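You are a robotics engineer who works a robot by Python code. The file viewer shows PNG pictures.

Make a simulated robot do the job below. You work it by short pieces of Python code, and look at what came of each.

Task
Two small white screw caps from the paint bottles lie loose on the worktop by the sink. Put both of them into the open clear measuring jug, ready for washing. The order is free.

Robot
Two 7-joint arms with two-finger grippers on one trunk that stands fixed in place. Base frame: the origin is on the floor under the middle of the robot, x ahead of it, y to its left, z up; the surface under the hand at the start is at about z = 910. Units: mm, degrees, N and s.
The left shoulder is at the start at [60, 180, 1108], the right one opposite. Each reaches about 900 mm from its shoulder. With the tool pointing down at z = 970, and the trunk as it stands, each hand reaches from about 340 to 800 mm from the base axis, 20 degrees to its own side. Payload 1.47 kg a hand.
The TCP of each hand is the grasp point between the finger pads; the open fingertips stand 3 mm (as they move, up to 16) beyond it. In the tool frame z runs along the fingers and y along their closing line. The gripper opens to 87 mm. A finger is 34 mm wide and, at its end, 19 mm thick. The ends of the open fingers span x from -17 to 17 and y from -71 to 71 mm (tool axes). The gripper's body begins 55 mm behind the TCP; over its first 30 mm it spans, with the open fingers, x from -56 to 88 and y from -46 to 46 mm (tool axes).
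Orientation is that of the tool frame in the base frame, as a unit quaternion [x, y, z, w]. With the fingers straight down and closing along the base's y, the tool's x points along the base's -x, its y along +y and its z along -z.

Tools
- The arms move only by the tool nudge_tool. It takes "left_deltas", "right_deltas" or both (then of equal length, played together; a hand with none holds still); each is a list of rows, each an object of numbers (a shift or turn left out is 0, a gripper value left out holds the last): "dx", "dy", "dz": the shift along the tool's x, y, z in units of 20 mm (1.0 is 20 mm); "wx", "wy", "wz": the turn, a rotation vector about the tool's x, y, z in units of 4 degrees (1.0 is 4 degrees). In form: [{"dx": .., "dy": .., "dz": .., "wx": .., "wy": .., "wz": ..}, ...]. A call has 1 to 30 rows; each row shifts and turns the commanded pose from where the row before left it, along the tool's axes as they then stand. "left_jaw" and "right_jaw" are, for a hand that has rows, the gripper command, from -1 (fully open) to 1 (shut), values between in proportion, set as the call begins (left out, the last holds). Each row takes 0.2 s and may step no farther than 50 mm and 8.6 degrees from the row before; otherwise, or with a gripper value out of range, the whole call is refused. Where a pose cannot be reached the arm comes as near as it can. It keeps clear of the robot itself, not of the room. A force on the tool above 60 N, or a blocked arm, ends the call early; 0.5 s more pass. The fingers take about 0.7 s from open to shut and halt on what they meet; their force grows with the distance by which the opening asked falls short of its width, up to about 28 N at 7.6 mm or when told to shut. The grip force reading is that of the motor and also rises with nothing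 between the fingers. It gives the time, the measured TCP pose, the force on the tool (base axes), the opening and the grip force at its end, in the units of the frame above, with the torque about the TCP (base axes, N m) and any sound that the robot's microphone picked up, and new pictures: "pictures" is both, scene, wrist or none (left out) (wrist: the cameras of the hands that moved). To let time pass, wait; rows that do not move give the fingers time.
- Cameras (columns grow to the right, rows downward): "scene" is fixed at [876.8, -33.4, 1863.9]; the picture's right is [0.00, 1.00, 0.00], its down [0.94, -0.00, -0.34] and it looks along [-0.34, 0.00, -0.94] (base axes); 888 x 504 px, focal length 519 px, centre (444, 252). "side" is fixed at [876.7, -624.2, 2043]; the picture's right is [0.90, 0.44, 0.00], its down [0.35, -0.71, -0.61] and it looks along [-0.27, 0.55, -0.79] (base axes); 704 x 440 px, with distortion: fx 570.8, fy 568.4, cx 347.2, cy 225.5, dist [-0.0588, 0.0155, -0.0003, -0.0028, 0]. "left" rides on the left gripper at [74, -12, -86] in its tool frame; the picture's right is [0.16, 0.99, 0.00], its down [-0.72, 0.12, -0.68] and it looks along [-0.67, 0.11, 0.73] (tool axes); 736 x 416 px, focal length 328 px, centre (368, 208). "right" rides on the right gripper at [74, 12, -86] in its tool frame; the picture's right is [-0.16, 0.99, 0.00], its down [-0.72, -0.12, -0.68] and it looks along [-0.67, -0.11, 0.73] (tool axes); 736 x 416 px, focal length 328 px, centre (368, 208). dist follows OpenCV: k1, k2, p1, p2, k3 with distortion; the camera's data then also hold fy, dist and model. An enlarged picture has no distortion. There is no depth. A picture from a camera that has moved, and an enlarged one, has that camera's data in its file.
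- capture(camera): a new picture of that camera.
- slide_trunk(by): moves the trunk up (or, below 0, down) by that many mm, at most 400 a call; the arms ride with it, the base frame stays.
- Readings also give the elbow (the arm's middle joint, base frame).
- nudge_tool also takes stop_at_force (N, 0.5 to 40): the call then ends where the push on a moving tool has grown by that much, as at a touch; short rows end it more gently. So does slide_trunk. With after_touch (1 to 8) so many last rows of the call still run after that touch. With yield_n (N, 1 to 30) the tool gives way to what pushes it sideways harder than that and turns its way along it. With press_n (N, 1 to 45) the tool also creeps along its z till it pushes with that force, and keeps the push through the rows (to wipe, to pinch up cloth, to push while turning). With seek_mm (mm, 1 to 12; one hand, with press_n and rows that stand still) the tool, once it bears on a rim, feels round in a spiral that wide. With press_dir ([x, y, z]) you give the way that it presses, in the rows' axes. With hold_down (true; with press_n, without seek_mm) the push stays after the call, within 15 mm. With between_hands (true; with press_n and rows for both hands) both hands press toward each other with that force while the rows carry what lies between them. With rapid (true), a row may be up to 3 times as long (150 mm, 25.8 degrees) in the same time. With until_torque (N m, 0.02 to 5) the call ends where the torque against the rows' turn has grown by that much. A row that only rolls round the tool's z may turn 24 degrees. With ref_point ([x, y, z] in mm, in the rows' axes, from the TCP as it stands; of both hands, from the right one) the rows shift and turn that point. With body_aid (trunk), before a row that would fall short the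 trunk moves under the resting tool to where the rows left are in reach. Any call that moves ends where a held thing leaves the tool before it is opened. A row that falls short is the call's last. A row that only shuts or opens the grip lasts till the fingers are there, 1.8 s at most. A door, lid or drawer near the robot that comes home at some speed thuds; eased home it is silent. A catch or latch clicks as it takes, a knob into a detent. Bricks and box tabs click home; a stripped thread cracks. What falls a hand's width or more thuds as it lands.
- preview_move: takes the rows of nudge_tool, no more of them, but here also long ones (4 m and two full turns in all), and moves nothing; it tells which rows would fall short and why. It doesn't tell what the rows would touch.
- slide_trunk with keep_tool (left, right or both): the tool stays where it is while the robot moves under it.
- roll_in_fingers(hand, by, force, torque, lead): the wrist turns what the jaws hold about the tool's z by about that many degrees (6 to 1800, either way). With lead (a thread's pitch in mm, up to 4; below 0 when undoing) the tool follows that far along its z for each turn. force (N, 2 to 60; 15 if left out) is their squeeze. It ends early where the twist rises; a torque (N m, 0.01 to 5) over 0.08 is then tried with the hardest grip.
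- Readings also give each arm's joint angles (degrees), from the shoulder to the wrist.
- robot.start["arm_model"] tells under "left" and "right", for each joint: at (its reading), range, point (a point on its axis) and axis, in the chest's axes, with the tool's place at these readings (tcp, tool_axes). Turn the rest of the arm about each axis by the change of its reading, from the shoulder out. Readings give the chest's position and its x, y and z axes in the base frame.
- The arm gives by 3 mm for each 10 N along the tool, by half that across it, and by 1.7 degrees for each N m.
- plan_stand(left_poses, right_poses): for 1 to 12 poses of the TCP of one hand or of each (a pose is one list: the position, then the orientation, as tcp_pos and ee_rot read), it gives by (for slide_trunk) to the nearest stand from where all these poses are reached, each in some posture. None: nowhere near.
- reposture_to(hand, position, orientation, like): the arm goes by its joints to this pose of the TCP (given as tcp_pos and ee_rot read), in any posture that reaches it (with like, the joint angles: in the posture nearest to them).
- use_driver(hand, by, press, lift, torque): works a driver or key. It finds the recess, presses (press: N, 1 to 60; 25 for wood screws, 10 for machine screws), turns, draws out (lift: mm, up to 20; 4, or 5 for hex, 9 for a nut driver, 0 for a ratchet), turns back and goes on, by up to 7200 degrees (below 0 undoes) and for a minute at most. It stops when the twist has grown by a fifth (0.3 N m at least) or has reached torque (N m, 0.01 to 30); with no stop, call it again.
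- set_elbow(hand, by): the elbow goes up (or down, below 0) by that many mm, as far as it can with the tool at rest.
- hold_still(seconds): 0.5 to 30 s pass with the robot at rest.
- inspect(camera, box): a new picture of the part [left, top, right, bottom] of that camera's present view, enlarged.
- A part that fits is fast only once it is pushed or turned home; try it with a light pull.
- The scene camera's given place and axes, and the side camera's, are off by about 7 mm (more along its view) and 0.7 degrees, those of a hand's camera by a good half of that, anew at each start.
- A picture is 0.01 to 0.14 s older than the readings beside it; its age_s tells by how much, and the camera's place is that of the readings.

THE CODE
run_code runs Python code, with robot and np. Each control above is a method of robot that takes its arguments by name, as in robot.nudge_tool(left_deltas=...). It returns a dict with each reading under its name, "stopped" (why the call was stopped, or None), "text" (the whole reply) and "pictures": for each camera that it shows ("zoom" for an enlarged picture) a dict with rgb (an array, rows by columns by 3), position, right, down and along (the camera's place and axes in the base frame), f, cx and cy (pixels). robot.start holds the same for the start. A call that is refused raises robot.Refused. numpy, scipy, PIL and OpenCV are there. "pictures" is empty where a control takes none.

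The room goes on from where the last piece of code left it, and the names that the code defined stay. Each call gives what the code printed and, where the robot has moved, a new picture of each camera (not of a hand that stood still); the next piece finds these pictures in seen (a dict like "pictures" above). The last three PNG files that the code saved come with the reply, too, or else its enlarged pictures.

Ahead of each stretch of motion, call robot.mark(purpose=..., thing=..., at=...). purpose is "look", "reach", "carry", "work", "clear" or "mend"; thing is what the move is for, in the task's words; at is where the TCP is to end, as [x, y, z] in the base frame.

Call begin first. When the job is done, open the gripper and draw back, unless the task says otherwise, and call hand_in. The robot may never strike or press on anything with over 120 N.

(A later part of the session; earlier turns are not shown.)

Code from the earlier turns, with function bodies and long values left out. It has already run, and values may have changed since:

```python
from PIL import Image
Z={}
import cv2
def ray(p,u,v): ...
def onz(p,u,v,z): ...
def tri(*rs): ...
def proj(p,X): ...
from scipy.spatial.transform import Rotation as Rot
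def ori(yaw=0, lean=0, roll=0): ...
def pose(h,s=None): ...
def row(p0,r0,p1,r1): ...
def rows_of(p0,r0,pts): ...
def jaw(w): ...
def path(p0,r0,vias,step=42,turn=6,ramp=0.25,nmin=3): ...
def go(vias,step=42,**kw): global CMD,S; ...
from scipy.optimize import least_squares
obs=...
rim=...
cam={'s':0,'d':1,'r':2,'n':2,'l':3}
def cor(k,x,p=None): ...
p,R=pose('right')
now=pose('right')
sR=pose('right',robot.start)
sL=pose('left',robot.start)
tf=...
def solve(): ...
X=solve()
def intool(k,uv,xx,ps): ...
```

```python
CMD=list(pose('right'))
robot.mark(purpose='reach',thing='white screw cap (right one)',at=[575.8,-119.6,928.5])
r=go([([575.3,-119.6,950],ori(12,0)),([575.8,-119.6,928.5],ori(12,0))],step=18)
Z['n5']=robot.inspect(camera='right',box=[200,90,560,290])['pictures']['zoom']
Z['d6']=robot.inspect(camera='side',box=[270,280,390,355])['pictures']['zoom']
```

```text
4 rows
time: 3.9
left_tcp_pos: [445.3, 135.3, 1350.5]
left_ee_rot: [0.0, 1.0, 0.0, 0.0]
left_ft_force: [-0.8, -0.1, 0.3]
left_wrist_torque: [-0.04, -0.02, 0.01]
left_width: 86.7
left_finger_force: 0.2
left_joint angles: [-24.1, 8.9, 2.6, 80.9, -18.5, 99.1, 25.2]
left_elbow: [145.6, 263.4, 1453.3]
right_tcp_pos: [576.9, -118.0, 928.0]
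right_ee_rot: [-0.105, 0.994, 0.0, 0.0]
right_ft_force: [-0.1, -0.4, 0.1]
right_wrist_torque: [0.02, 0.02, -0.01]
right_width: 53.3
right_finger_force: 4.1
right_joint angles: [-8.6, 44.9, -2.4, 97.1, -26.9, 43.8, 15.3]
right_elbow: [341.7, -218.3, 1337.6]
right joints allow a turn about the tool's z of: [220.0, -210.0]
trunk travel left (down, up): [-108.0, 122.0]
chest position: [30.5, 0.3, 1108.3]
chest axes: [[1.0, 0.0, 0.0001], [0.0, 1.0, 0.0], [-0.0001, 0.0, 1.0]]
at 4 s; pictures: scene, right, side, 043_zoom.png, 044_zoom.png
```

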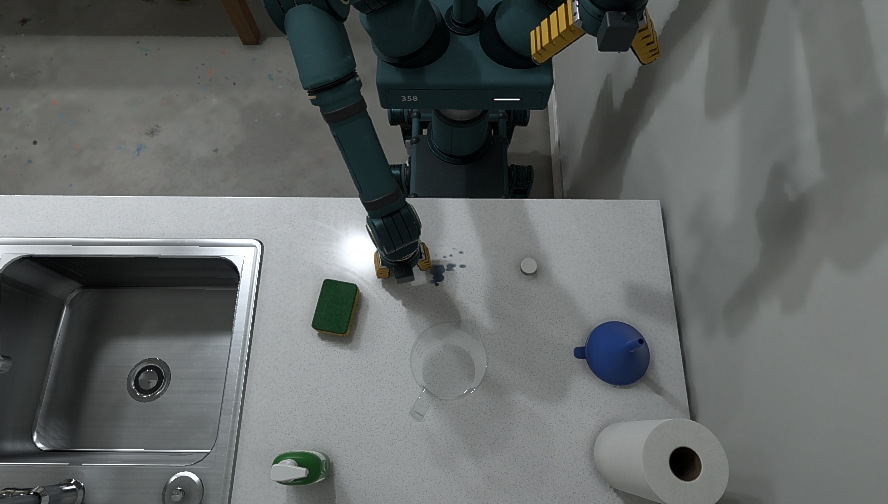

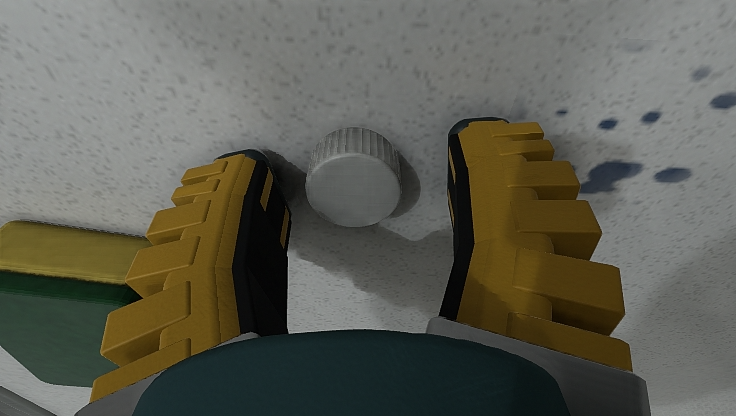

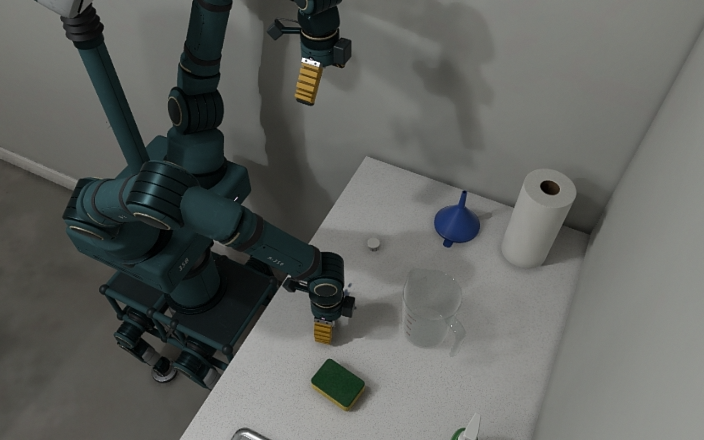

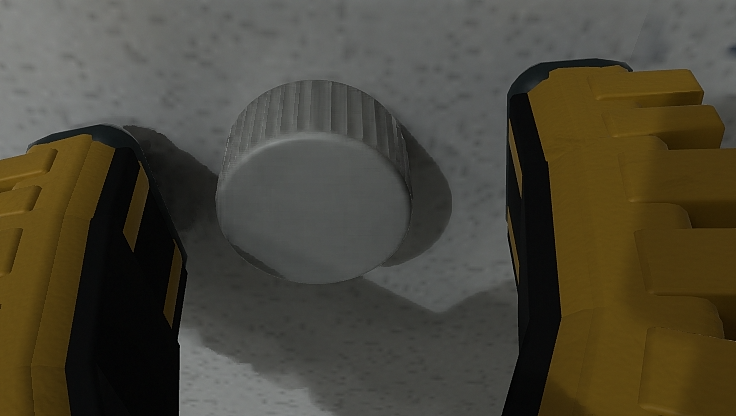

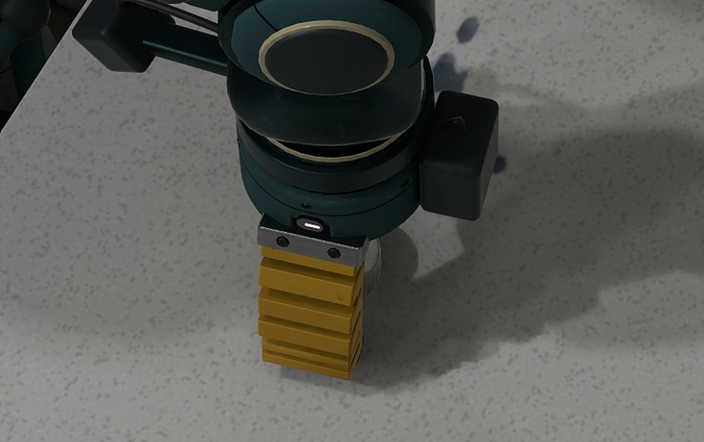

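```python
S=r=robot.nudge_tool(right_deltas=[{}],right_jaw=jaw(22))
print(r['text'])
```

```text
time: 4.8
left_tcp_pos: [445.4, 135.3, 1350.5]
left_ee_rot: [0.0, 1.0, 0.0, 0.0]
left_ft_force: [0.5, 0.7, -0.1]
left_mean force: [0.16, -0.03, 0.22]
left_wrist_torque: [0.03, -0.02, 0.02]
left_width: 86.7
left_finger_force: 0.1
left_joint angles: [-24.1, 8.9, 2.6, 80.9, -18.5, 99.1, 25.2]
left_elbow: [145.6, 263.4, 1453.3]
right_tcp_pos: [576.8, -118.0, 928.3]
right_ee_rot: [-0.105, 0.994, 0.0, 0.0]
right_ft_force: [0.0, 0.0, 1.1]
right_mean force: [0.12, 0.1, 0.26]
right_wrist_torque: [-0.03, 0.01, 0.02]
right_width: 25.6
right_finger_force: 11.0
right_joint angles: [-8.6, 44.9, -2.4, 97.1, -26.9, 43.8, 15.3]
right_elbow: [339.1, -218.7, 1341.5]
right joints allow a turn about the tool's z of: [220.0, -210.0]
trunk travel left (down, up): [-108.0, 122.0]
chest position: [30.6, 0.3, 1108.3]
chest axes: [[1.0, 0.0, 0.0], [0.0, 1.0, 0.0], [0.0, 0.0, 1.0]]
at 5 s; pictures: scene, right, side
```

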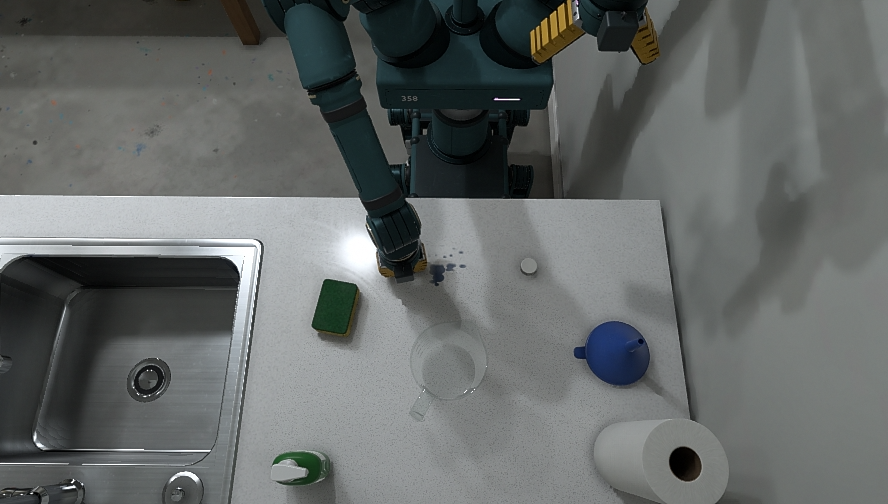

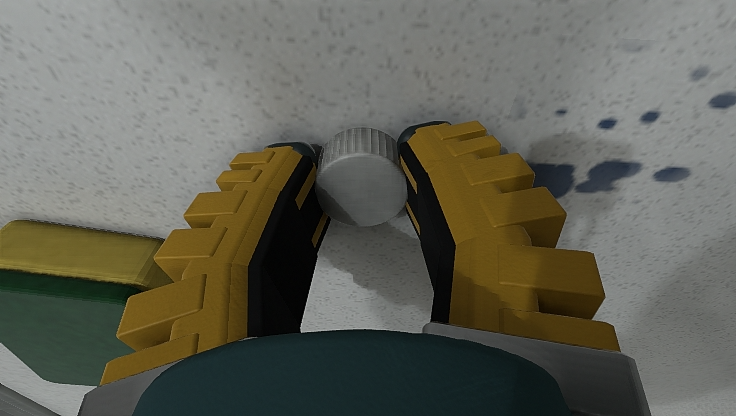

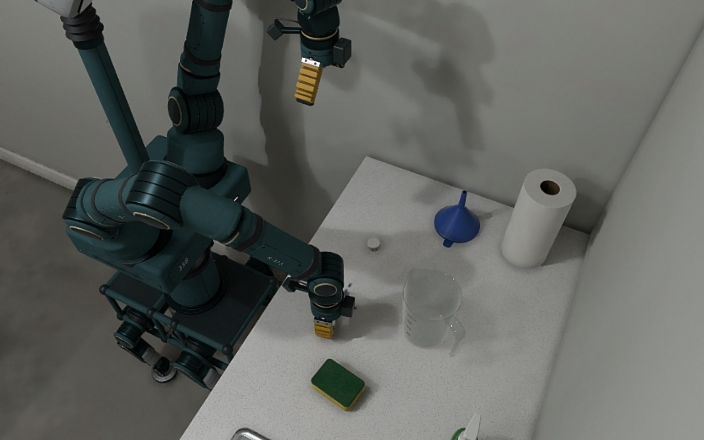

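```python
CMD=list(pose('right'))
J=np.array([769.7,-31.1])
vias=[([582,-115.5,985],ori(12,2)),([635,-91,1082],ori(12,9)),([712,-56,1112],ori(12,15)),([765,-32.1,1088],ori(12,17))]
rr,pts=path(*CMD,vias,32)
print(np.array([p for p,_ in pts]).round())
pv=robot.preview_move(right_deltas=rr+[row(*pts[-1],[774,-30.2,1017],ori(12,15))]);print(pv['text'])
if 'every row' in pv['text']:
    robot.mark(purpose='carry',thing='white screw cap (right one) to the measuring jug',at=[774,-30,1017])
    r=go(vias,step=32,right_jaw=jaw(18))
    Z['s7']=robot.inspect(camera='scene',box=[380,305,520,435])['pictures']['zoom']
    Z['d7']=robot.inspect(camera='side',box=[350,220,510,360])['pictures']['zoom']
```

```text
[[ 577. -118.  936.]
 [ 578. -117.  956.]
 [ 582. -116.  984.]
 [ 590. -112. 1014.]
 [ 602. -106. 1041.]
 [ 619.  -98. 1066.]
 [ 640.  -89. 1086.]
 [ 665.  -77. 1100.]
 [ 691.  -65. 1109.]
 [ 719.  -53. 1112.]
 [ 744.  -42. 1103.]
 [ 760.  -35. 1092.]
 [ 765.  -32. 1088.]]
every row is in reach
13 rows
time: 7.8
left_tcp_pos: [445.2, 135.3, 1350.6]
left_ee_rot: [0.0, 1.0, 0.0, 0.0]
left_ft_force: [-0.4, -0.1, 0.4]
left_wrist_torque: [-0.01, -0.02, -0.01]
left_width: 86.7
left_finger_force: 0.1
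left_joint angles: [-24.1, 8.9, 2.6, 80.9, -18.5, 99.1, 25.2]
left_elbow: [145.6, 263.4, 1453.3]
right_tcp_pos: [764.9, -32.4, 1088.6]
right_ee_rot: [-0.102, 0.984, 0.014, 0.148]
right_ft_force: [0.0, 0.3, 0.2]
right_wrist_torque: [0.04, 0.01, 0.0]
right_width: 22.5
right_finger_force: 17.1
right_joint angles: [-15.2, 61.8, 1.7, 39.9, -23.3, 67.7, 8.0]
right_elbow: [387.1, -140.9, 1269.9]
right joints allow a turn about the tool's z of: [180.0, -190.0]
trunk travel left (down, up): [-108.0, 122.0]
chest position: [30.5, 0.3, 1108.3]
chest axes: [[1.0, 0.0, 0.0001], [0.0, 1.0, 0.0], [-0.0001, 0.0, 1.0]]
at 8 s; pictures: scene, right, side, 050_zoom.png, 051_zoom.png
```

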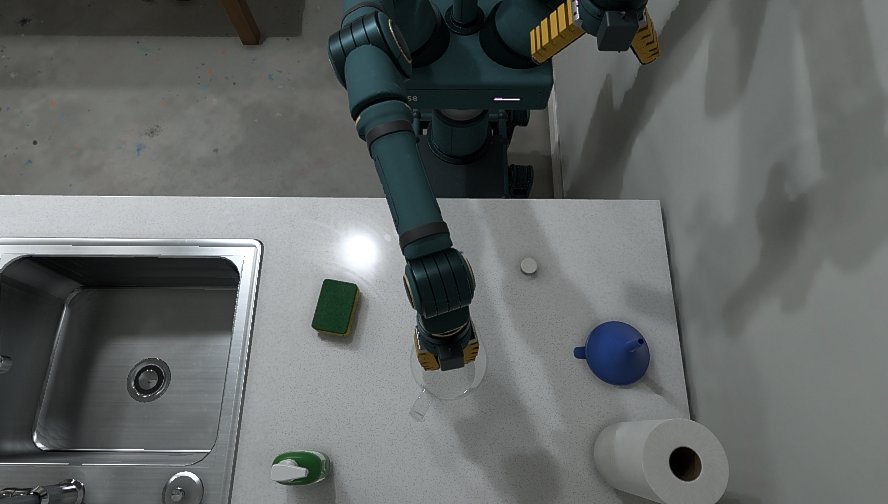

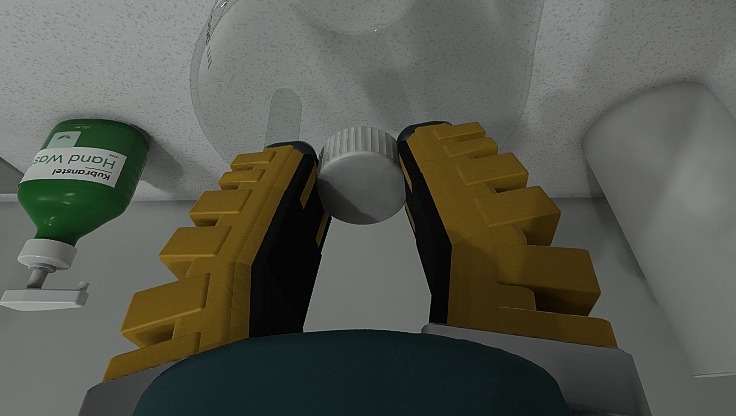

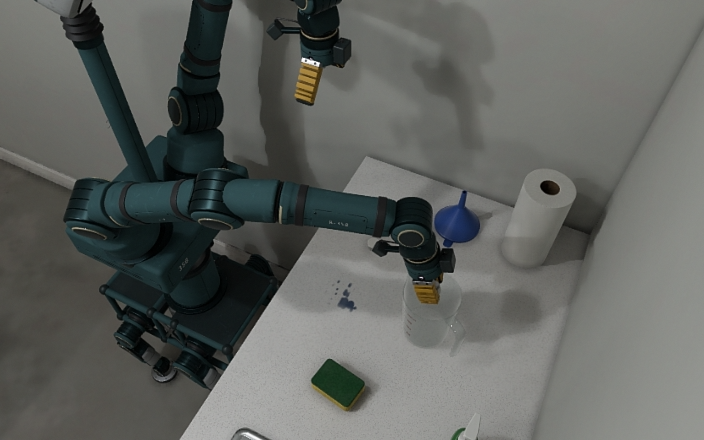

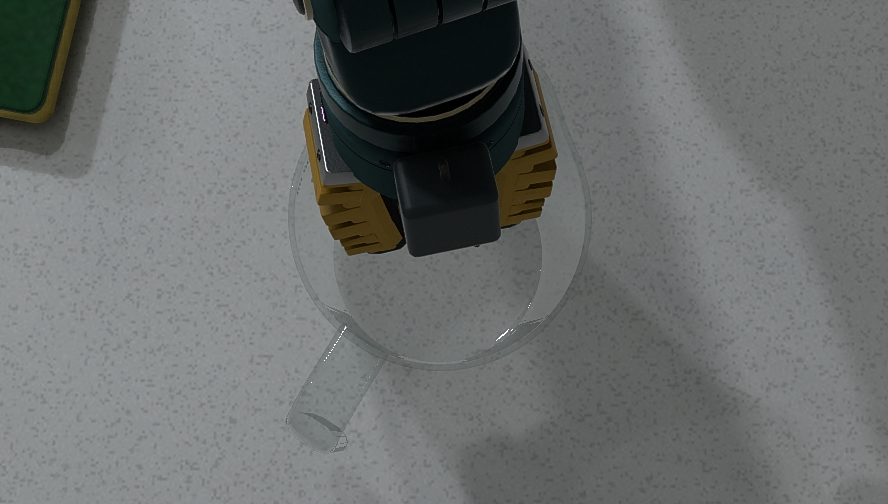

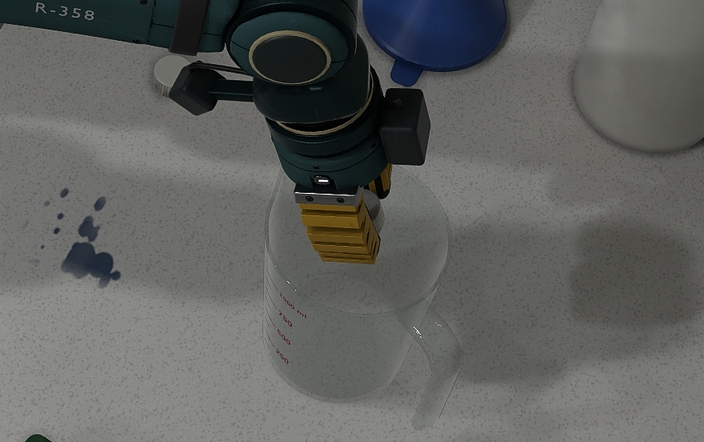

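```python
Z['n7']=seen['right']; c=cor('n7',X)
im=Z['n7']['rgb'].copy()
for a in np.radians(np.arange(0,360,6)):
    q=proj(c,[J[0]+59.3*np.cos(a),J[1]+59.3*np.sin(a),1058])
    cv2.circle(im,tuple(int(round(v)) for v in q),1,(255,0,0),-1)
Image.fromarray(im).resize((1472,832)).save('n7.png')
p,R=pose('right')
for k in ('s7','d7'):
    im=Z[k]['rgb'].copy(); c=cor(k,X)
    for t in [(16.4,38,6),(16.4,-38,6),(-16.4,38,6),(-16.4,-38,6),(74,12,-86)]:
        cv2.circle(im,tuple(int(round(a)) for a in proj(c,p+R.apply(t))),2,(255,0,0),-1)
    for a in np.radians(np.arange(0,360,10)):
        cv2.circle(im,tuple(int(round(v)) for v in proj(c,[J[0]+59.3*np.cos(a),J[1]+59.3*np.sin(a),1058])),1,(255,0,0),-1)
    Image.fromarray(im).save(k+'.png')
for uv in ((347,255),(331,238),(323,220),(319,200),(541,216),(551,193),(557,160)): print(intool('s7',uv,-16.5,(p,R)))
```

```text
[-16.5 -38.3   6.5]
[-16.5 -42.7 -11.4]
[-16.5 -44.1 -28. ]
[-16.5 -43.9 -45. ]
[-16.5  36.6   7.2]
[-16.5  40.6 -11.3]
[-16.5  43.  -38.2]
at 8 s; pictures: n7.png, s7.png, d7.png
```

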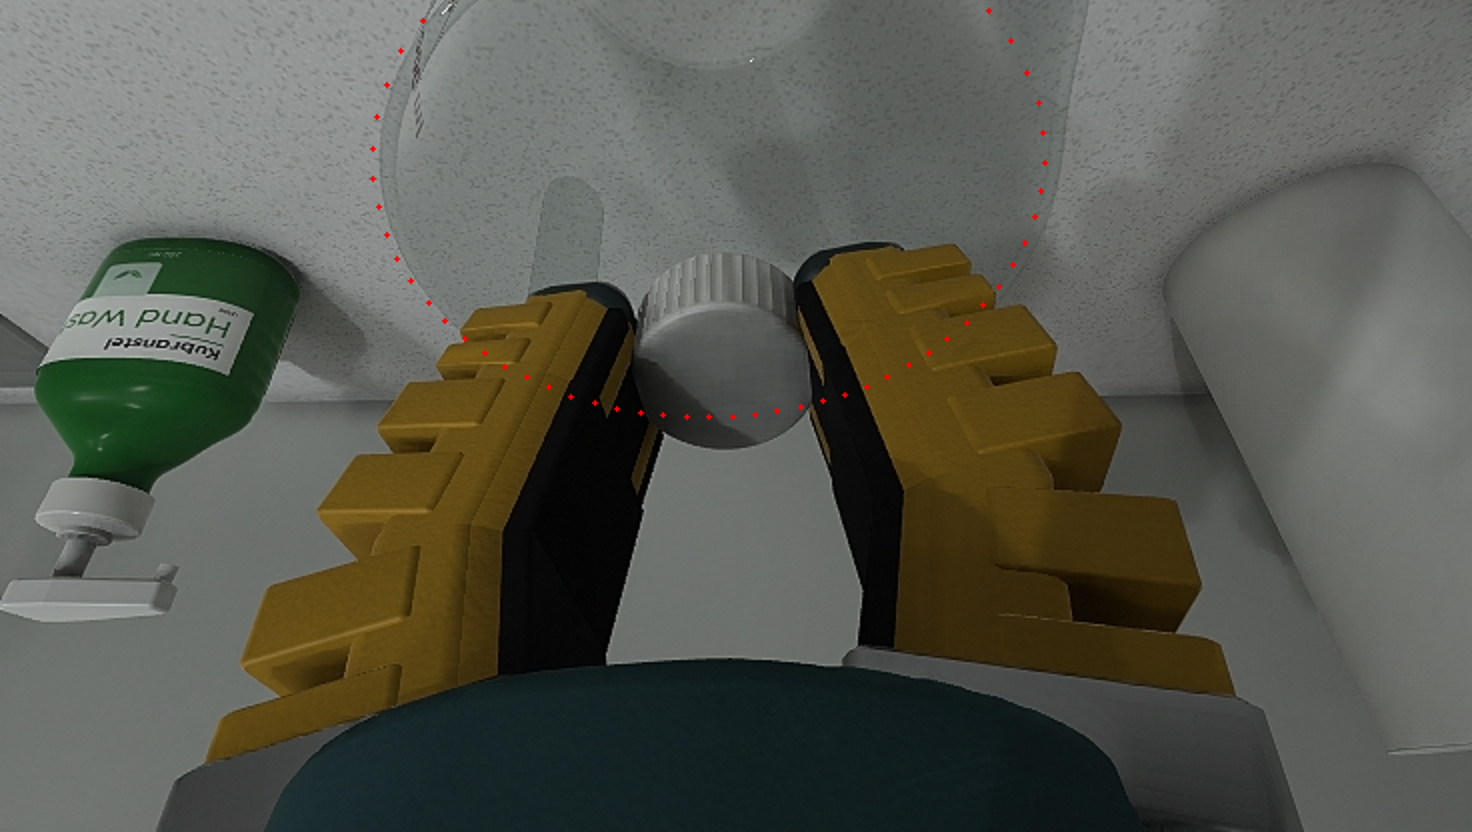

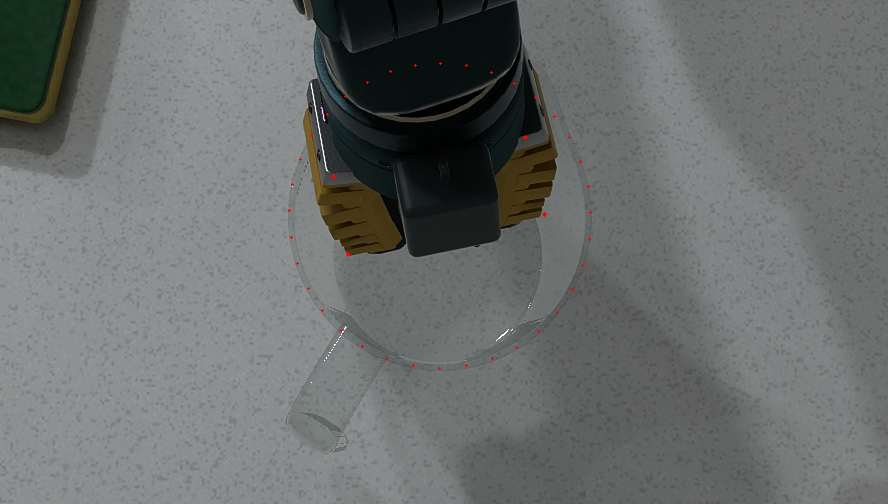

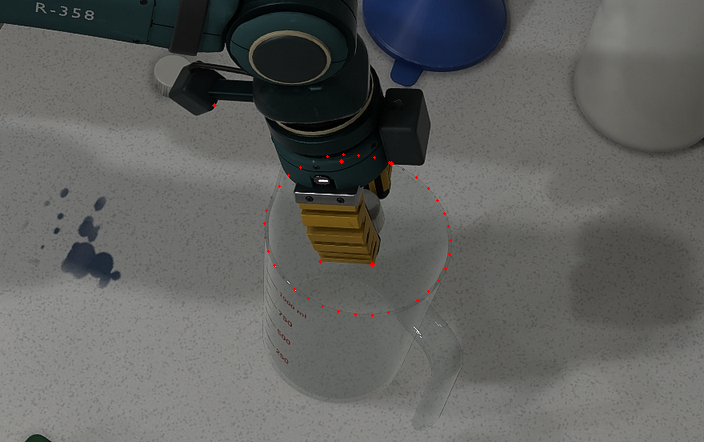

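```python
r=go([([774,-29.3,1016],ori(12,14))],step=20)
Z['s8']=robot.inspect(camera='scene',box=[380,305,520,435])['pictures']['zoom']
Z['d8']=robot.inspect(camera='side',box=[350,220,510,360])['pictures']['zoom']
```

```text
5 rows
time: 9.3
left_tcp_pos: [445.5, 135.5, 1350.5]
left_ee_rot: [0.0, 1.0, 0.0, 0.0]
left_ft_force: [-0.1, 0.0, -0.3]
left_wrist_torque: [-0.03, -0.04, -0.03]
left_width: 86.7
left_finger_force: 0.0
left_joint angles: [-24.1, 8.9, 2.6, 80.9, -18.5, 99.1, 25.2]
left_elbow: [145.6, 263.4, 1453.3]
right_tcp_pos: [774.0, -29.5, 1016.1]
right_ee_rot: [-0.102, 0.987, 0.013, 0.12]
right_ft_force: [0.2, 0.7, 0.0]
right_wrist_torque: [-0.01, 0.01, -0.01]
right_width: 22.6
right_finger_force: 17.4
right_joint angles: [-13.3, 69.7, 1.4, 35.2, -22.7, 66.9, 7.0]
right_elbow: [406.7, -130.7, 1220.7]
right joints allow a turn about the tool's z of: [170.0, -180.0]
trunk travel left (down, up): [-108.0, 122.0]
chest position: [30.6, 0.4, 1108.3]
chest axes: [[1.0, 0.0, 0.0], [0.0, 1.0, -0.0001], [0.0, 0.0001, 1.0]]
at 9 s; pictures: scene, right, side, 054_zoom.png, 055_zoom.png
```

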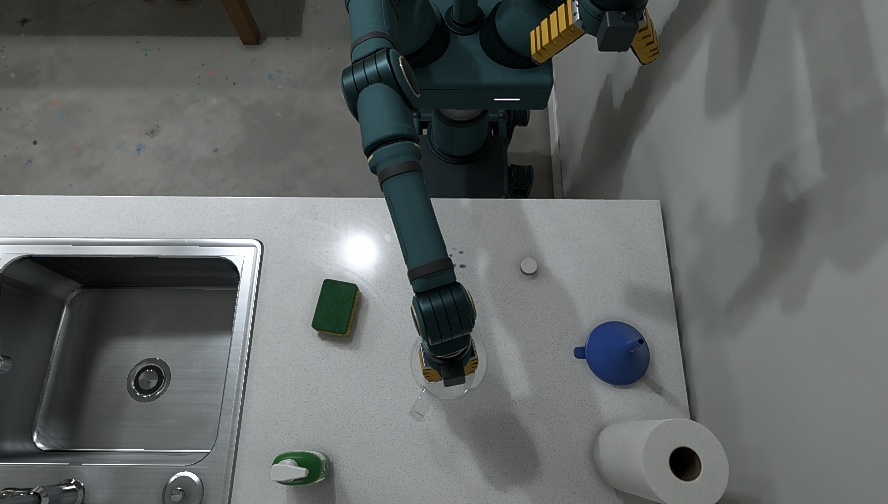

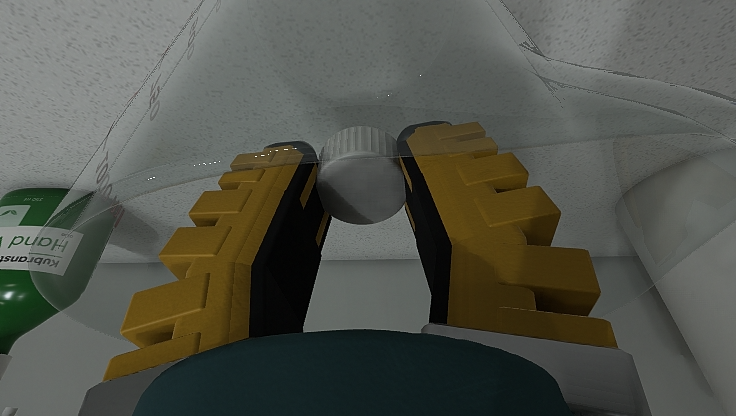

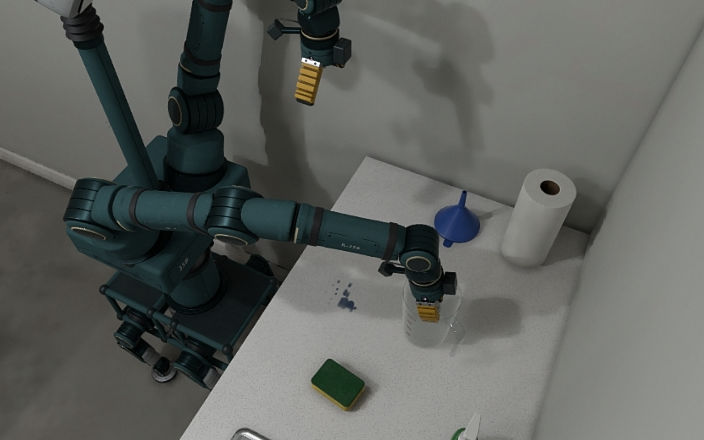

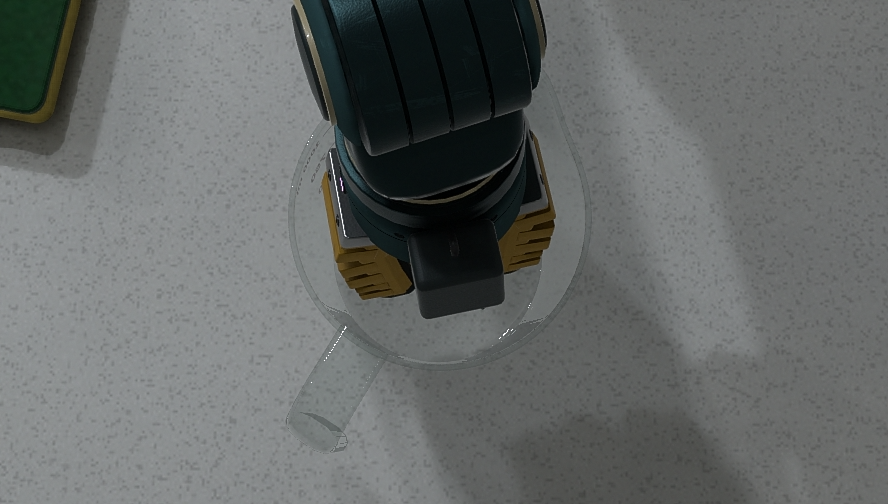

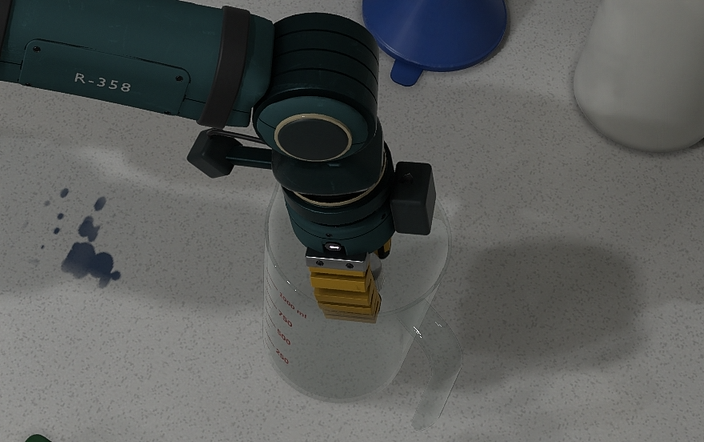

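```python
robot.mark(purpose='clear',thing='white screw cap (right one)',at=[774,-29.5,1016])
S=r=robot.nudge_tool(right_deltas=[{}],right_jaw=jaw(34))
print(r['text'])
Z['d9']=robot.inspect(camera='side',box=[350,220,510,360])['pictures']['zoom']
```

```text
time: 10.0
left_tcp_pos: [445.5, 135.3, 1350.4]
left_ee_rot: [0.0, 1.0, 0.0, 0.0]
left_ft_force: [-0.4, 0.4, -0.4]
left_mean force: [0.23, 0.05, -0.07]
left_wrist_torque: [-0.05, -0.01, -0.02]
left_width: 86.7
left_finger_force: 0.1
left_joint angles: [-24.1, 8.9, 2.6, 80.9, -18.5, 99.1, 25.2]
left_elbow: [145.6, 263.4, 1453.3]
right_tcp_pos: [773.9, -29.4, 1016.1]
right_ee_rot: [-0.102, 0.987, 0.013, 0.121]
right_ft_force: [-0.6, 0.0, -0.3]
right_mean force: [-0.06, 0.48, -0.07]
right_wrist_torque: [0.02, -0.01, -0.03]
right_width: 35.5
right_finger_force: 4.2
right_joint angles: [-13.4, 69.7, 1.4, 35.3, -22.7, 66.8, 7.1]
right_elbow: [406.7, -130.7, 1220.7]
right joints allow a turn about the tool's z of: [170.0, -180.0]
trunk travel left (down, up): [-108.0, 122.0]
chest position: [30.6, 0.3, 1108.2]
chest axes: [[1.0, 0.0, 0.0], [0.0, 1.0, 0.0], [0.0, 0.0, 1.0]]
at 10 s; pictures: scene, right, side, 058_zoom.png
```

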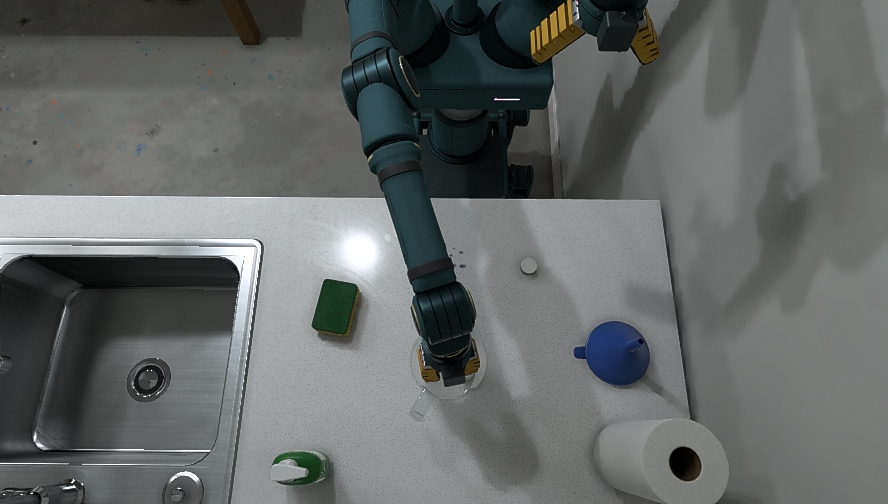

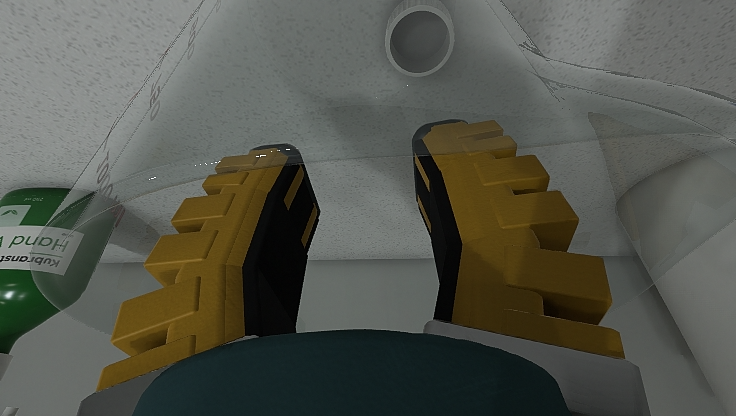

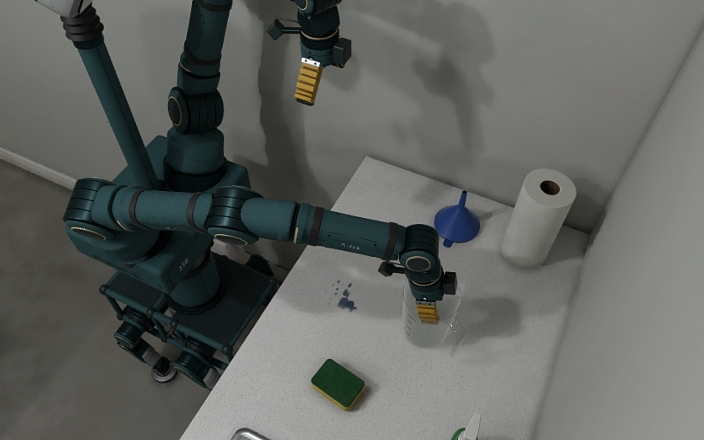

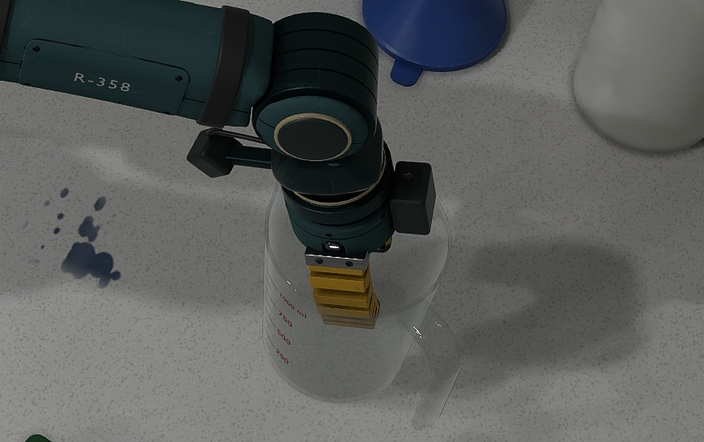

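```python
CMD=list(pose('right'))
v1=[([766,-30,1088],ori(12,17))]
v2=[([735,0,1108],ori(14,14)),([645,75,1062],ori(20,6)),([577,120,975],ori(24,0))]
r1,p1=path(*CMD,v1,25); r2,p2=path(*p1[-1],v2,38)
print(robot.preview_move(right_deltas=r1+r2+[row(*p2[-1],[575.7,120.7,928],ori(24,0))])['text'])
M=robot.start['arm_model']['right']; ch=np.array(S['chest position'])
def fk(q):
    R=Rot.identity(); t=np.zeros(3); ps=[]
    for i in range(7):
        pt=np.array(M['point'][i]); ps.append(R.apply(pt)+t+ch)
        Ri=Rot.from_rotvec(np.array(M['axis'][i])*np.radians(q[i]-M['at'][i]))
        t=t+R.apply(pt-Ri.apply(pt)); R=R*Ri
    return np.array(ps),R.apply(M['tcp'])+t+ch,R*Rot.from_matrix(np.array(M['tool_axes']).T)
q=np.array(S['right_joint angles']); print(fk(q)[1])
LF=np.array([[445+a,135+b,z] for a in (-17,17) for b,z in ((-71,1360),(-55,1347),(-46,1410))]+[[360,110,1425]])
for p,R in p1+p2:
    q0=q.copy()
    q=least_squares(lambda q:np.r_[fk(q)[1]-p,200*(fk(q)[2].inv()*R).as_rotvec(),0.02*(q-q0)],q0).x
    ps=fk(q)[0]; seg=np.vstack([np.linspace(ps[3],ps[4],10),np.linspace(ps[4],ps[5],25)])
    print(p.round(),ps[3].round(),np.linalg.norm(seg[:,None]-LF[None],axis=2).min().round())
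```

```text
every row is in reach
[ 774.83560878  -29.05964825 1015.86727168]
[ 772.  -30. 1031.] [ 401. -135. 1235.] 212.0
[ 770.  -30. 1052.] [ 396. -138. 1248.] 205.0
[ 768.  -30. 1073.] [ 391. -139. 1260.] 199.0
[ 766.  -30. 1088.] [ 388. -140. 1268.] 195.0
[ 760.  -24. 1094.] [ 385. -138. 1273.] 188.0
[ 741.   -5. 1107.] [ 376. -133. 1287.] 170.0
[ 714.   18. 1104.] [ 366. -128. 1303.] 150.0
[ 689.   40. 1092.] [ 358. -123. 1314.] 133.0
[ 664.   61. 1076.] [ 352. -117. 1321.] 118.0
[ 639.   79. 1057.] [ 348. -111. 1324.] 107.0
[ 617.   95. 1035.] [ 346. -103. 1324.] 102.0
[ 597.  108. 1008.] [ 347.  -95. 1320.] 103.0
[582. 117. 984.] [ 349.  -87. 1314.] 108.0
[577. 120. 975.] [ 350.  -85. 1312.] 110.0
at 10 s; pictures: scene, side
```

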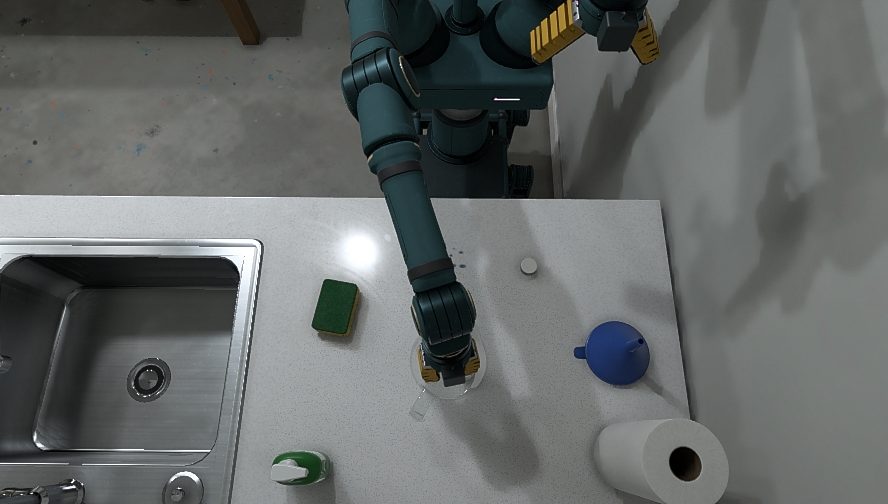

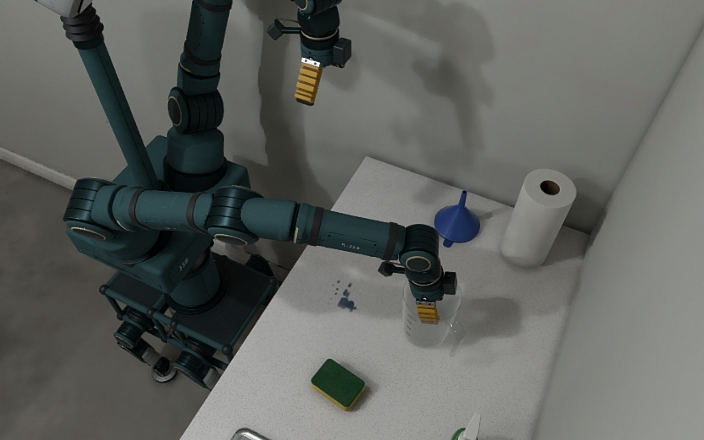

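```python
robot.mark(purpose='clear',thing='measuring jug',at=[765,-30,1094])
r=go([([765,-30,1094],ori(12,17))],step=26)
if not r['stopped']:
    robot.mark(purpose='reach',thing='white screw cap (left one)',at=[575.7,120.7,928])
    r=go([([725,8,1114],ori(12,14)),([638,80,1074],ori(12,6)),([576,120.5,972],ori(12,0))],step=40,right_jaw=jaw(52))
```

```text
4 rows
time: 11.3
left_tcp_pos: [445.2, 135.2, 1350.5]
left_ee_rot: [0.0, 1.0, 0.0, 0.0]
left_ft_force: [-0.1, 0.9, 0.3]
left_wrist_torque: [0.01, 0.0, 0.01]
left_width: 86.7
left_finger_force: 0.1
left_joint angles: [-24.1, 8.9, 2.6, 80.9, -18.5, 99.1, 25.2]
left_elbow: [145.6, 263.4, 1453.3]
right_tcp_pos: [764.5, -31.7, 1093.2]
right_ee_rot: [-0.104, 0.984, 0.015, 0.145]
right_ft_force: [-0.2, -0.8, -0.2]
right_wrist_torque: [-0.01, 0.0, 0.0]
right_width: 35.5
right_finger_force: 5.1
right_joint angles: [-15.5, 62.5, 1.4, 37.7, -22.6, 69.3, 6.9]
right_elbow: [387.7, -142.8, 1266.0]
right joints allow a turn about the tool's z of: [180.0, -190.0]
trunk travel left (down, up): [-108.0, 122.0]
chest position: [30.4, 0.2, 1108.2]
chest axes: [[1.0, 0.0, 0.0002], [0.0, 1.0, 0.0001], [-0.0002, -0.0001, 1.0]]
10 rows
time: 13.7
left_tcp_pos: [445.4, 135.3, 1350.5]
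left_ee_rot: [0.0, 1.0, 0.0, 0.0]
left_ft_force: [-0.4, -1.2, 0.2]
left_wrist_torque: [0.01, 0.0, 0.01]
left_width: 86.7
left_finger_force: 0.0
left_joint angles: [-24.1, 8.9, 2.6, 81.0, -18.5, 99.0, 25.2]
left_elbow: [144.6, 265.5, 1454.4]
right_tcp_pos: [572.3, 120.3, 970.0]
right_ee_rot: [-0.106, 0.994, 0.0, -0.001]
right_ft_force: [0.2, 0.3, 0.8]
right_wrist_torque: [-0.01, -0.01, 0.01]
right_width: 53.7
right_finger_force: 3.8
right_joint angles: [-29.2, 58.5, 1.9, 76.4, -22.3, 57.8, 32.3]
right_elbow: [347.5, -81.8, 1312.3]
right joints allow a turn about the tool's z of: [190.0, -220.0]
trunk travel left (down, up): [-108.0, 122.0]
chest position: [30.6, 0.2, 1108.7]
chest axes: [[1.0, 0.0, 0.0], [0.0, 1.0, 0.0001], [0.0, -0.0001, 1.0]]
at 14 s; pictures: scene, right, side
```

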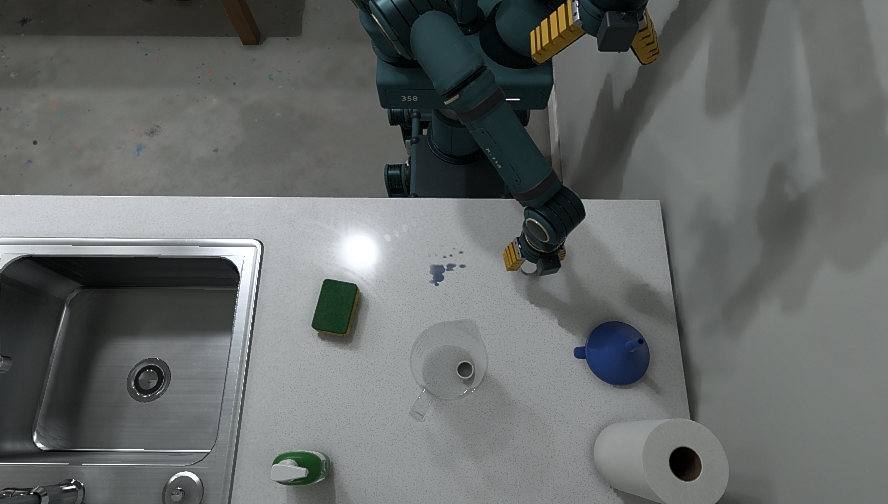

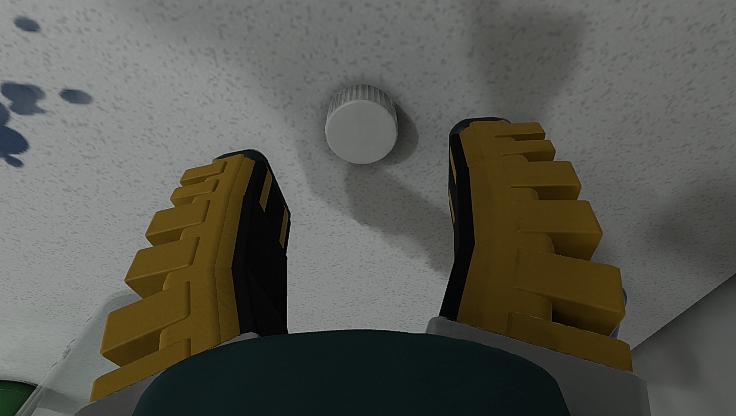

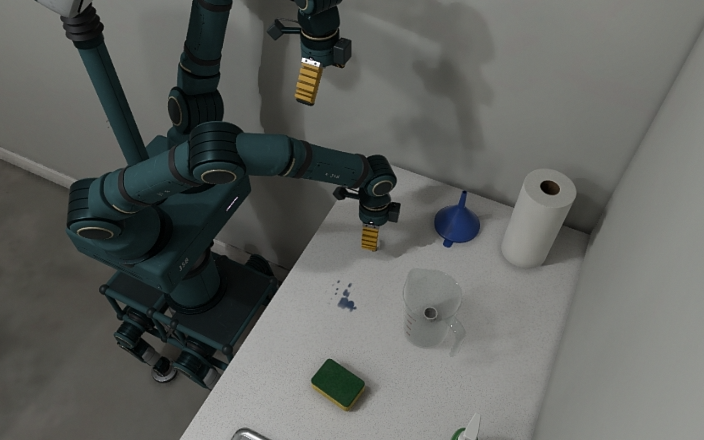

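```python
c=robot.capture(camera='right'); print(c['text'])
Z['n9']=c['pictures']['right']; print({a:b for a,b in Z['n9'].items() if a!='rgb'})
p,R=pose('right'); print(p+R.apply([74,12,-86]))
cc=cor('n9',X)
print(onz(cc,361.5,131.5,926.5),np.linalg.norm(onz(cc,325,131.5,926.5)-onz(cc,398,131.5,926.5)))
c1=cor('n1',X); print(np.linalg.norm(onz(c1,328.5,121,926.5)-onz(c1,394.5,121,926.5)))
print(onz(cc,76,96,912),onz(cc,27,24,912))
```

```text
taken
{'position': array([ 499. ,  116.3, 1057.1]), 'right': array([-5.430e-02,  9.986e-01, -3.000e-04]), 'down': array([0.7328, 0.04  , 0.6792]), 'along': array([ 0.6783,  0.0367, -0.7339]), 'f': 328.2, 'cx': 368.0, 'cy': 208.0, 'age_s': 0.097}
[ 497.60480259  116.44316808 1056.14959275]
[575.75042407 121.14331464 926.5       ] 31.249316921914154
30.98657775423516
[573.92282612  -5.14637608 912.        ] [545.58602692  -8.34978906 912.        ]
at 14 s; pictures: none, as the robot has not moved
```

```python
CMD[0]=np.array([575,120.3,971.2])
r=go([([575.7,121.2,928.2],ori(12,0))],step=16)
if not r['stopped'] and abs(r['right_tcp_pos'][2]-928)<2 and np.linalg.norm(np.array(r['right_tcp_pos'][:2])-[575.7,121.2])<4:
    S=r=robot.nudge_tool(right_deltas=[{}],right_jaw=jaw(18)); print(r['text'])
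```

```text
3 rows
time: 14.7
left_tcp_pos: [445.3, 135.3, 1350.5]
left_ee_rot: [0.0, 1.0, 0.0, 0.0]
left_ft_force: [0.0, 0.3, 0.1]
left_wrist_torque: [-0.01, -0.01, -0.01]
left_width: 86.7
left_finger_force: 0.0
left_joint angles: [-24.1, 8.9, 2.6, 81.0, -18.5, 99.0, 25.2]
left_elbow: [144.6, 265.5, 1454.4]
right_tcp_pos: [575.5, 120.7, 928.5]
right_ee_rot: [-0.106, 0.994, 0.0, -0.001]
right_ft_force: [-0.9, 0.4, 0.2]
right_wrist_torque: [-0.01, 0.02, -0.01]
right_width: 53.7
right_finger_force: 4.1
right_joint angles: [-28.4, 62.2, 1.0, 76.4, -23.0, 53.8, 32.5]
right_elbow: [360.1, -71.9, 1297.0]
right joints allow a turn about the tool's z of: [180.0, -230.0]
trunk travel left (down, up): [-108.0, 122.0]
chest position: [30.5, 0.3, 1108.7]
chest axes: [[1.0, 0.0, 0.0001], [0.0, 1.0, 0.0], [-0.0001, 0.0, 1.0]]
time: 16.1
left_tcp_pos: [445.2, 135.3, 1350.5]
left_ee_rot: [0.0, 1.0, 0.0, 0.0]
left_ft_force: [-0.5, -0.2, -0.8]
left_mean force: [0.03, 0.05, 0.11]
left_wrist_torque: [0.02, -0.01, 0.0]
left_width: 86.7
left_finger_force: 0.0
left_joint angles: [-24.1, 8.9, 2.6, 81.0, -18.5, 99.0, 25.2]
left_elbow: [144.6, 265.5, 1454.4]
right_tcp_pos: [574.9, 118.7, 929.4]
right_ee_rot: [-0.106, 0.994, 0.0, 0.001]
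right_ft_force: [-0.1, 0.1, 3.8]
right_mean force: [0.26, 0.09, 1.24]
right_wrist_torque: [-0.01, -0.08, 0.02]
right_width: 23.9
right_finger_force: 18.7
right_joint angles: [-28.5, 62.1, 1.0, 76.5, -23.0, 53.7, 32.6]
right_elbow: [360.1, -71.9, 1297.0]
right joints allow a turn about the tool's z of: [180.0, -230.0]
trunk travel left (down, up): [-108.0, 122.0]
chest position: [30.5, 0.3, 1108.7]
chest axes: [[1.0, 0.0, 0.0001], [0.0, 1.0, 0.0], [-0.0001, 0.0, 1.0]]
at 16 s; pictures: scene, right, side
```

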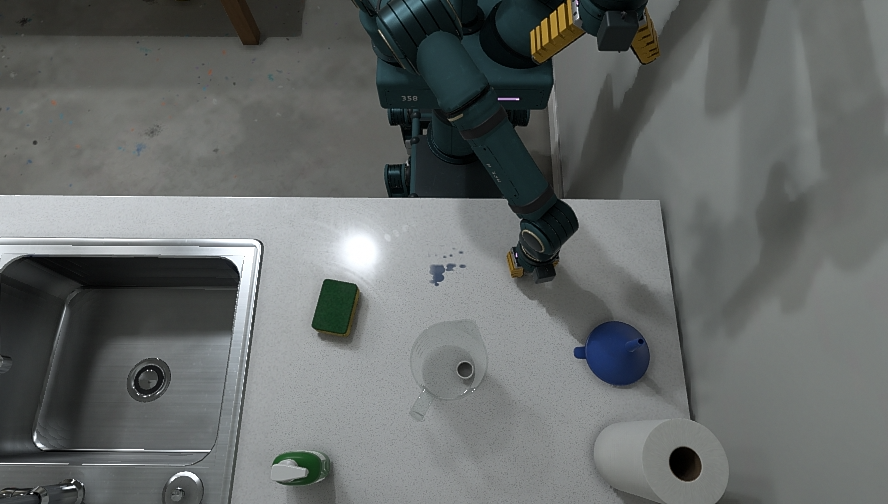

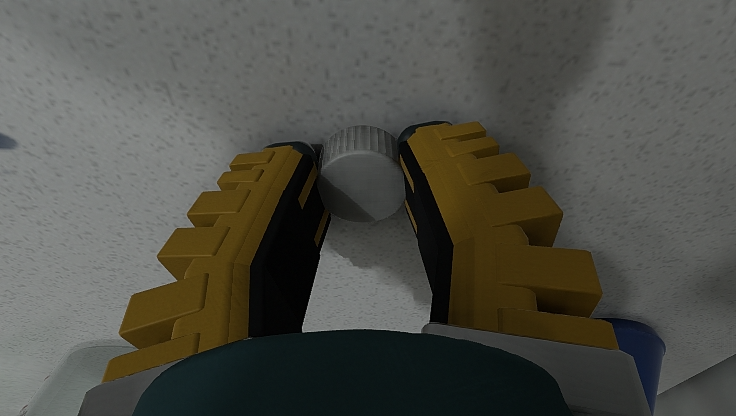

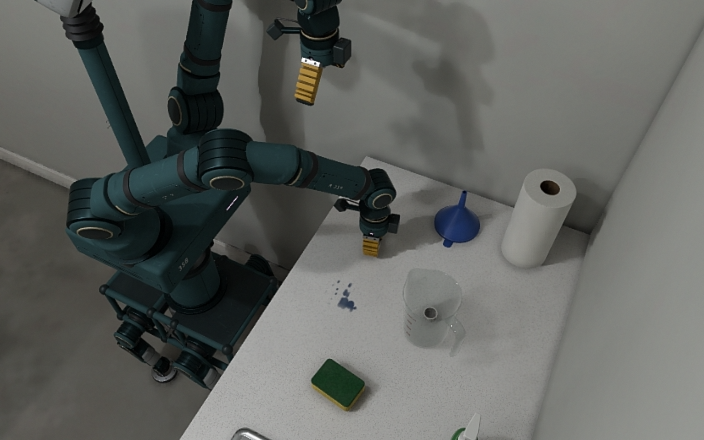

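```python
robot.mark(purpose='carry',thing='white screw cap (left one) to the measuring jug',at=[774,-29.5,1016])
r=go([([581,117,985],ori(12,2)),([635,76,1084],ori(12,9)),([715,8,1114],ori(12,15)),([765,-30.5,1088],ori(12,17))],step=34)
err=np.array(r['right_tcp_pos'])-CMD[0]; print('err',err)
if not r['stopped'] and np.linalg.norm(err)<4 and r['right_finger_force']>12:
    r=go([(np.array([774,-29.5,1016])-err*0.5,ori(12,14))],step=20)
Z['s8']=robot.inspect(camera='scene',box=[380,305,520,435])['pictures']['zoom']
```

```text
13 rows
time: 19.0
left_tcp_pos: [445.7, 135.2, 1350.4]
left_ee_rot: [0.0, 1.0, 0.0, 0.0]
left_ft_force: [-0.5, -0.2, -0.9]
left_wrist_torque: [0.01, -0.01, 0.0]
left_width: 86.7
left_finger_force: 0.0
left_joint angles: [-24.1, 8.9, 2.6, 81.0, -18.5, 99.0, 25.2]
left_elbow: [144.6, 265.5, 1454.4]
right_tcp_pos: [766.6, -31.3, 1086.8]
right_ee_rot: [-0.104, 0.984, 0.015, 0.145]
right_ft_force: [1.6, 0.5, -0.3]
right_wrist_torque: [-0.01, 0.0, -0.04]
right_width: 23.3
right_finger_force: 17.1
right_joint angles: [-15.3, 62.4, 1.3, 38.9, -22.8, 68.1, 7.5]
right_elbow: [390.4, -141.4, 1266.7]
right joints allow a turn about the tool's z of: [180.0, -190.0]
trunk travel left (down, up): [-108.0, 122.0]
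chest position: [30.8, 0.2, 1108.7]
chest axes: [[1.0, 0.0, -0.0002], [0.0, 1.0, 0.0001], [0.0002, -0.0001, 1.0]]
err [ 1.6 -0.8 -1.2]
5 rows
time: 20.4
left_tcp_pos: [445.4, 135.2, 1350.5]
left_ee_rot: [0.0, 1.0, 0.0, 0.0]
left_ft_force: [0.5, -0.2, 0.2]
left_wrist_torque: [0.01, -0.04, -0.01]
left_width: 86.7
left_finger_force: 0.2
left_joint angles: [-24.1, 8.9, 2.6, 81.0, -18.5, 99.0, 25.2]
left_elbow: [144.6, 265.5, 1454.4]
right_tcp_pos: [774.1, -31.9, 1016.4]
right_ee_rot: [-0.104, 0.987, 0.013, 0.121]
right_ft_force: [-0.3, -0.4, 0.0]
right_wrist_torque: [-0.01, 0.0, 0.02]
right_width: 23.3
right_finger_force: 17.2
right_joint angles: [-13.3, 69.3, 1.0, 36.0, -22.3, 66.4, 6.7]
right_elbow: [404.0, -132.1, 1223.8]
right joints allow a turn about the tool's z of: [180.0, -180.0]
trunk travel left (down, up): [-108.0, 122.0]
chest position: [30.6, 0.2, 1108.7]
chest axes: [[1.0, 0.0, 0.0], [0.0, 1.0, 0.0001], [0.0, -0.0001, 1.0]]
at 20 s; pictures: scene, right, side, 071_zoom.png
```

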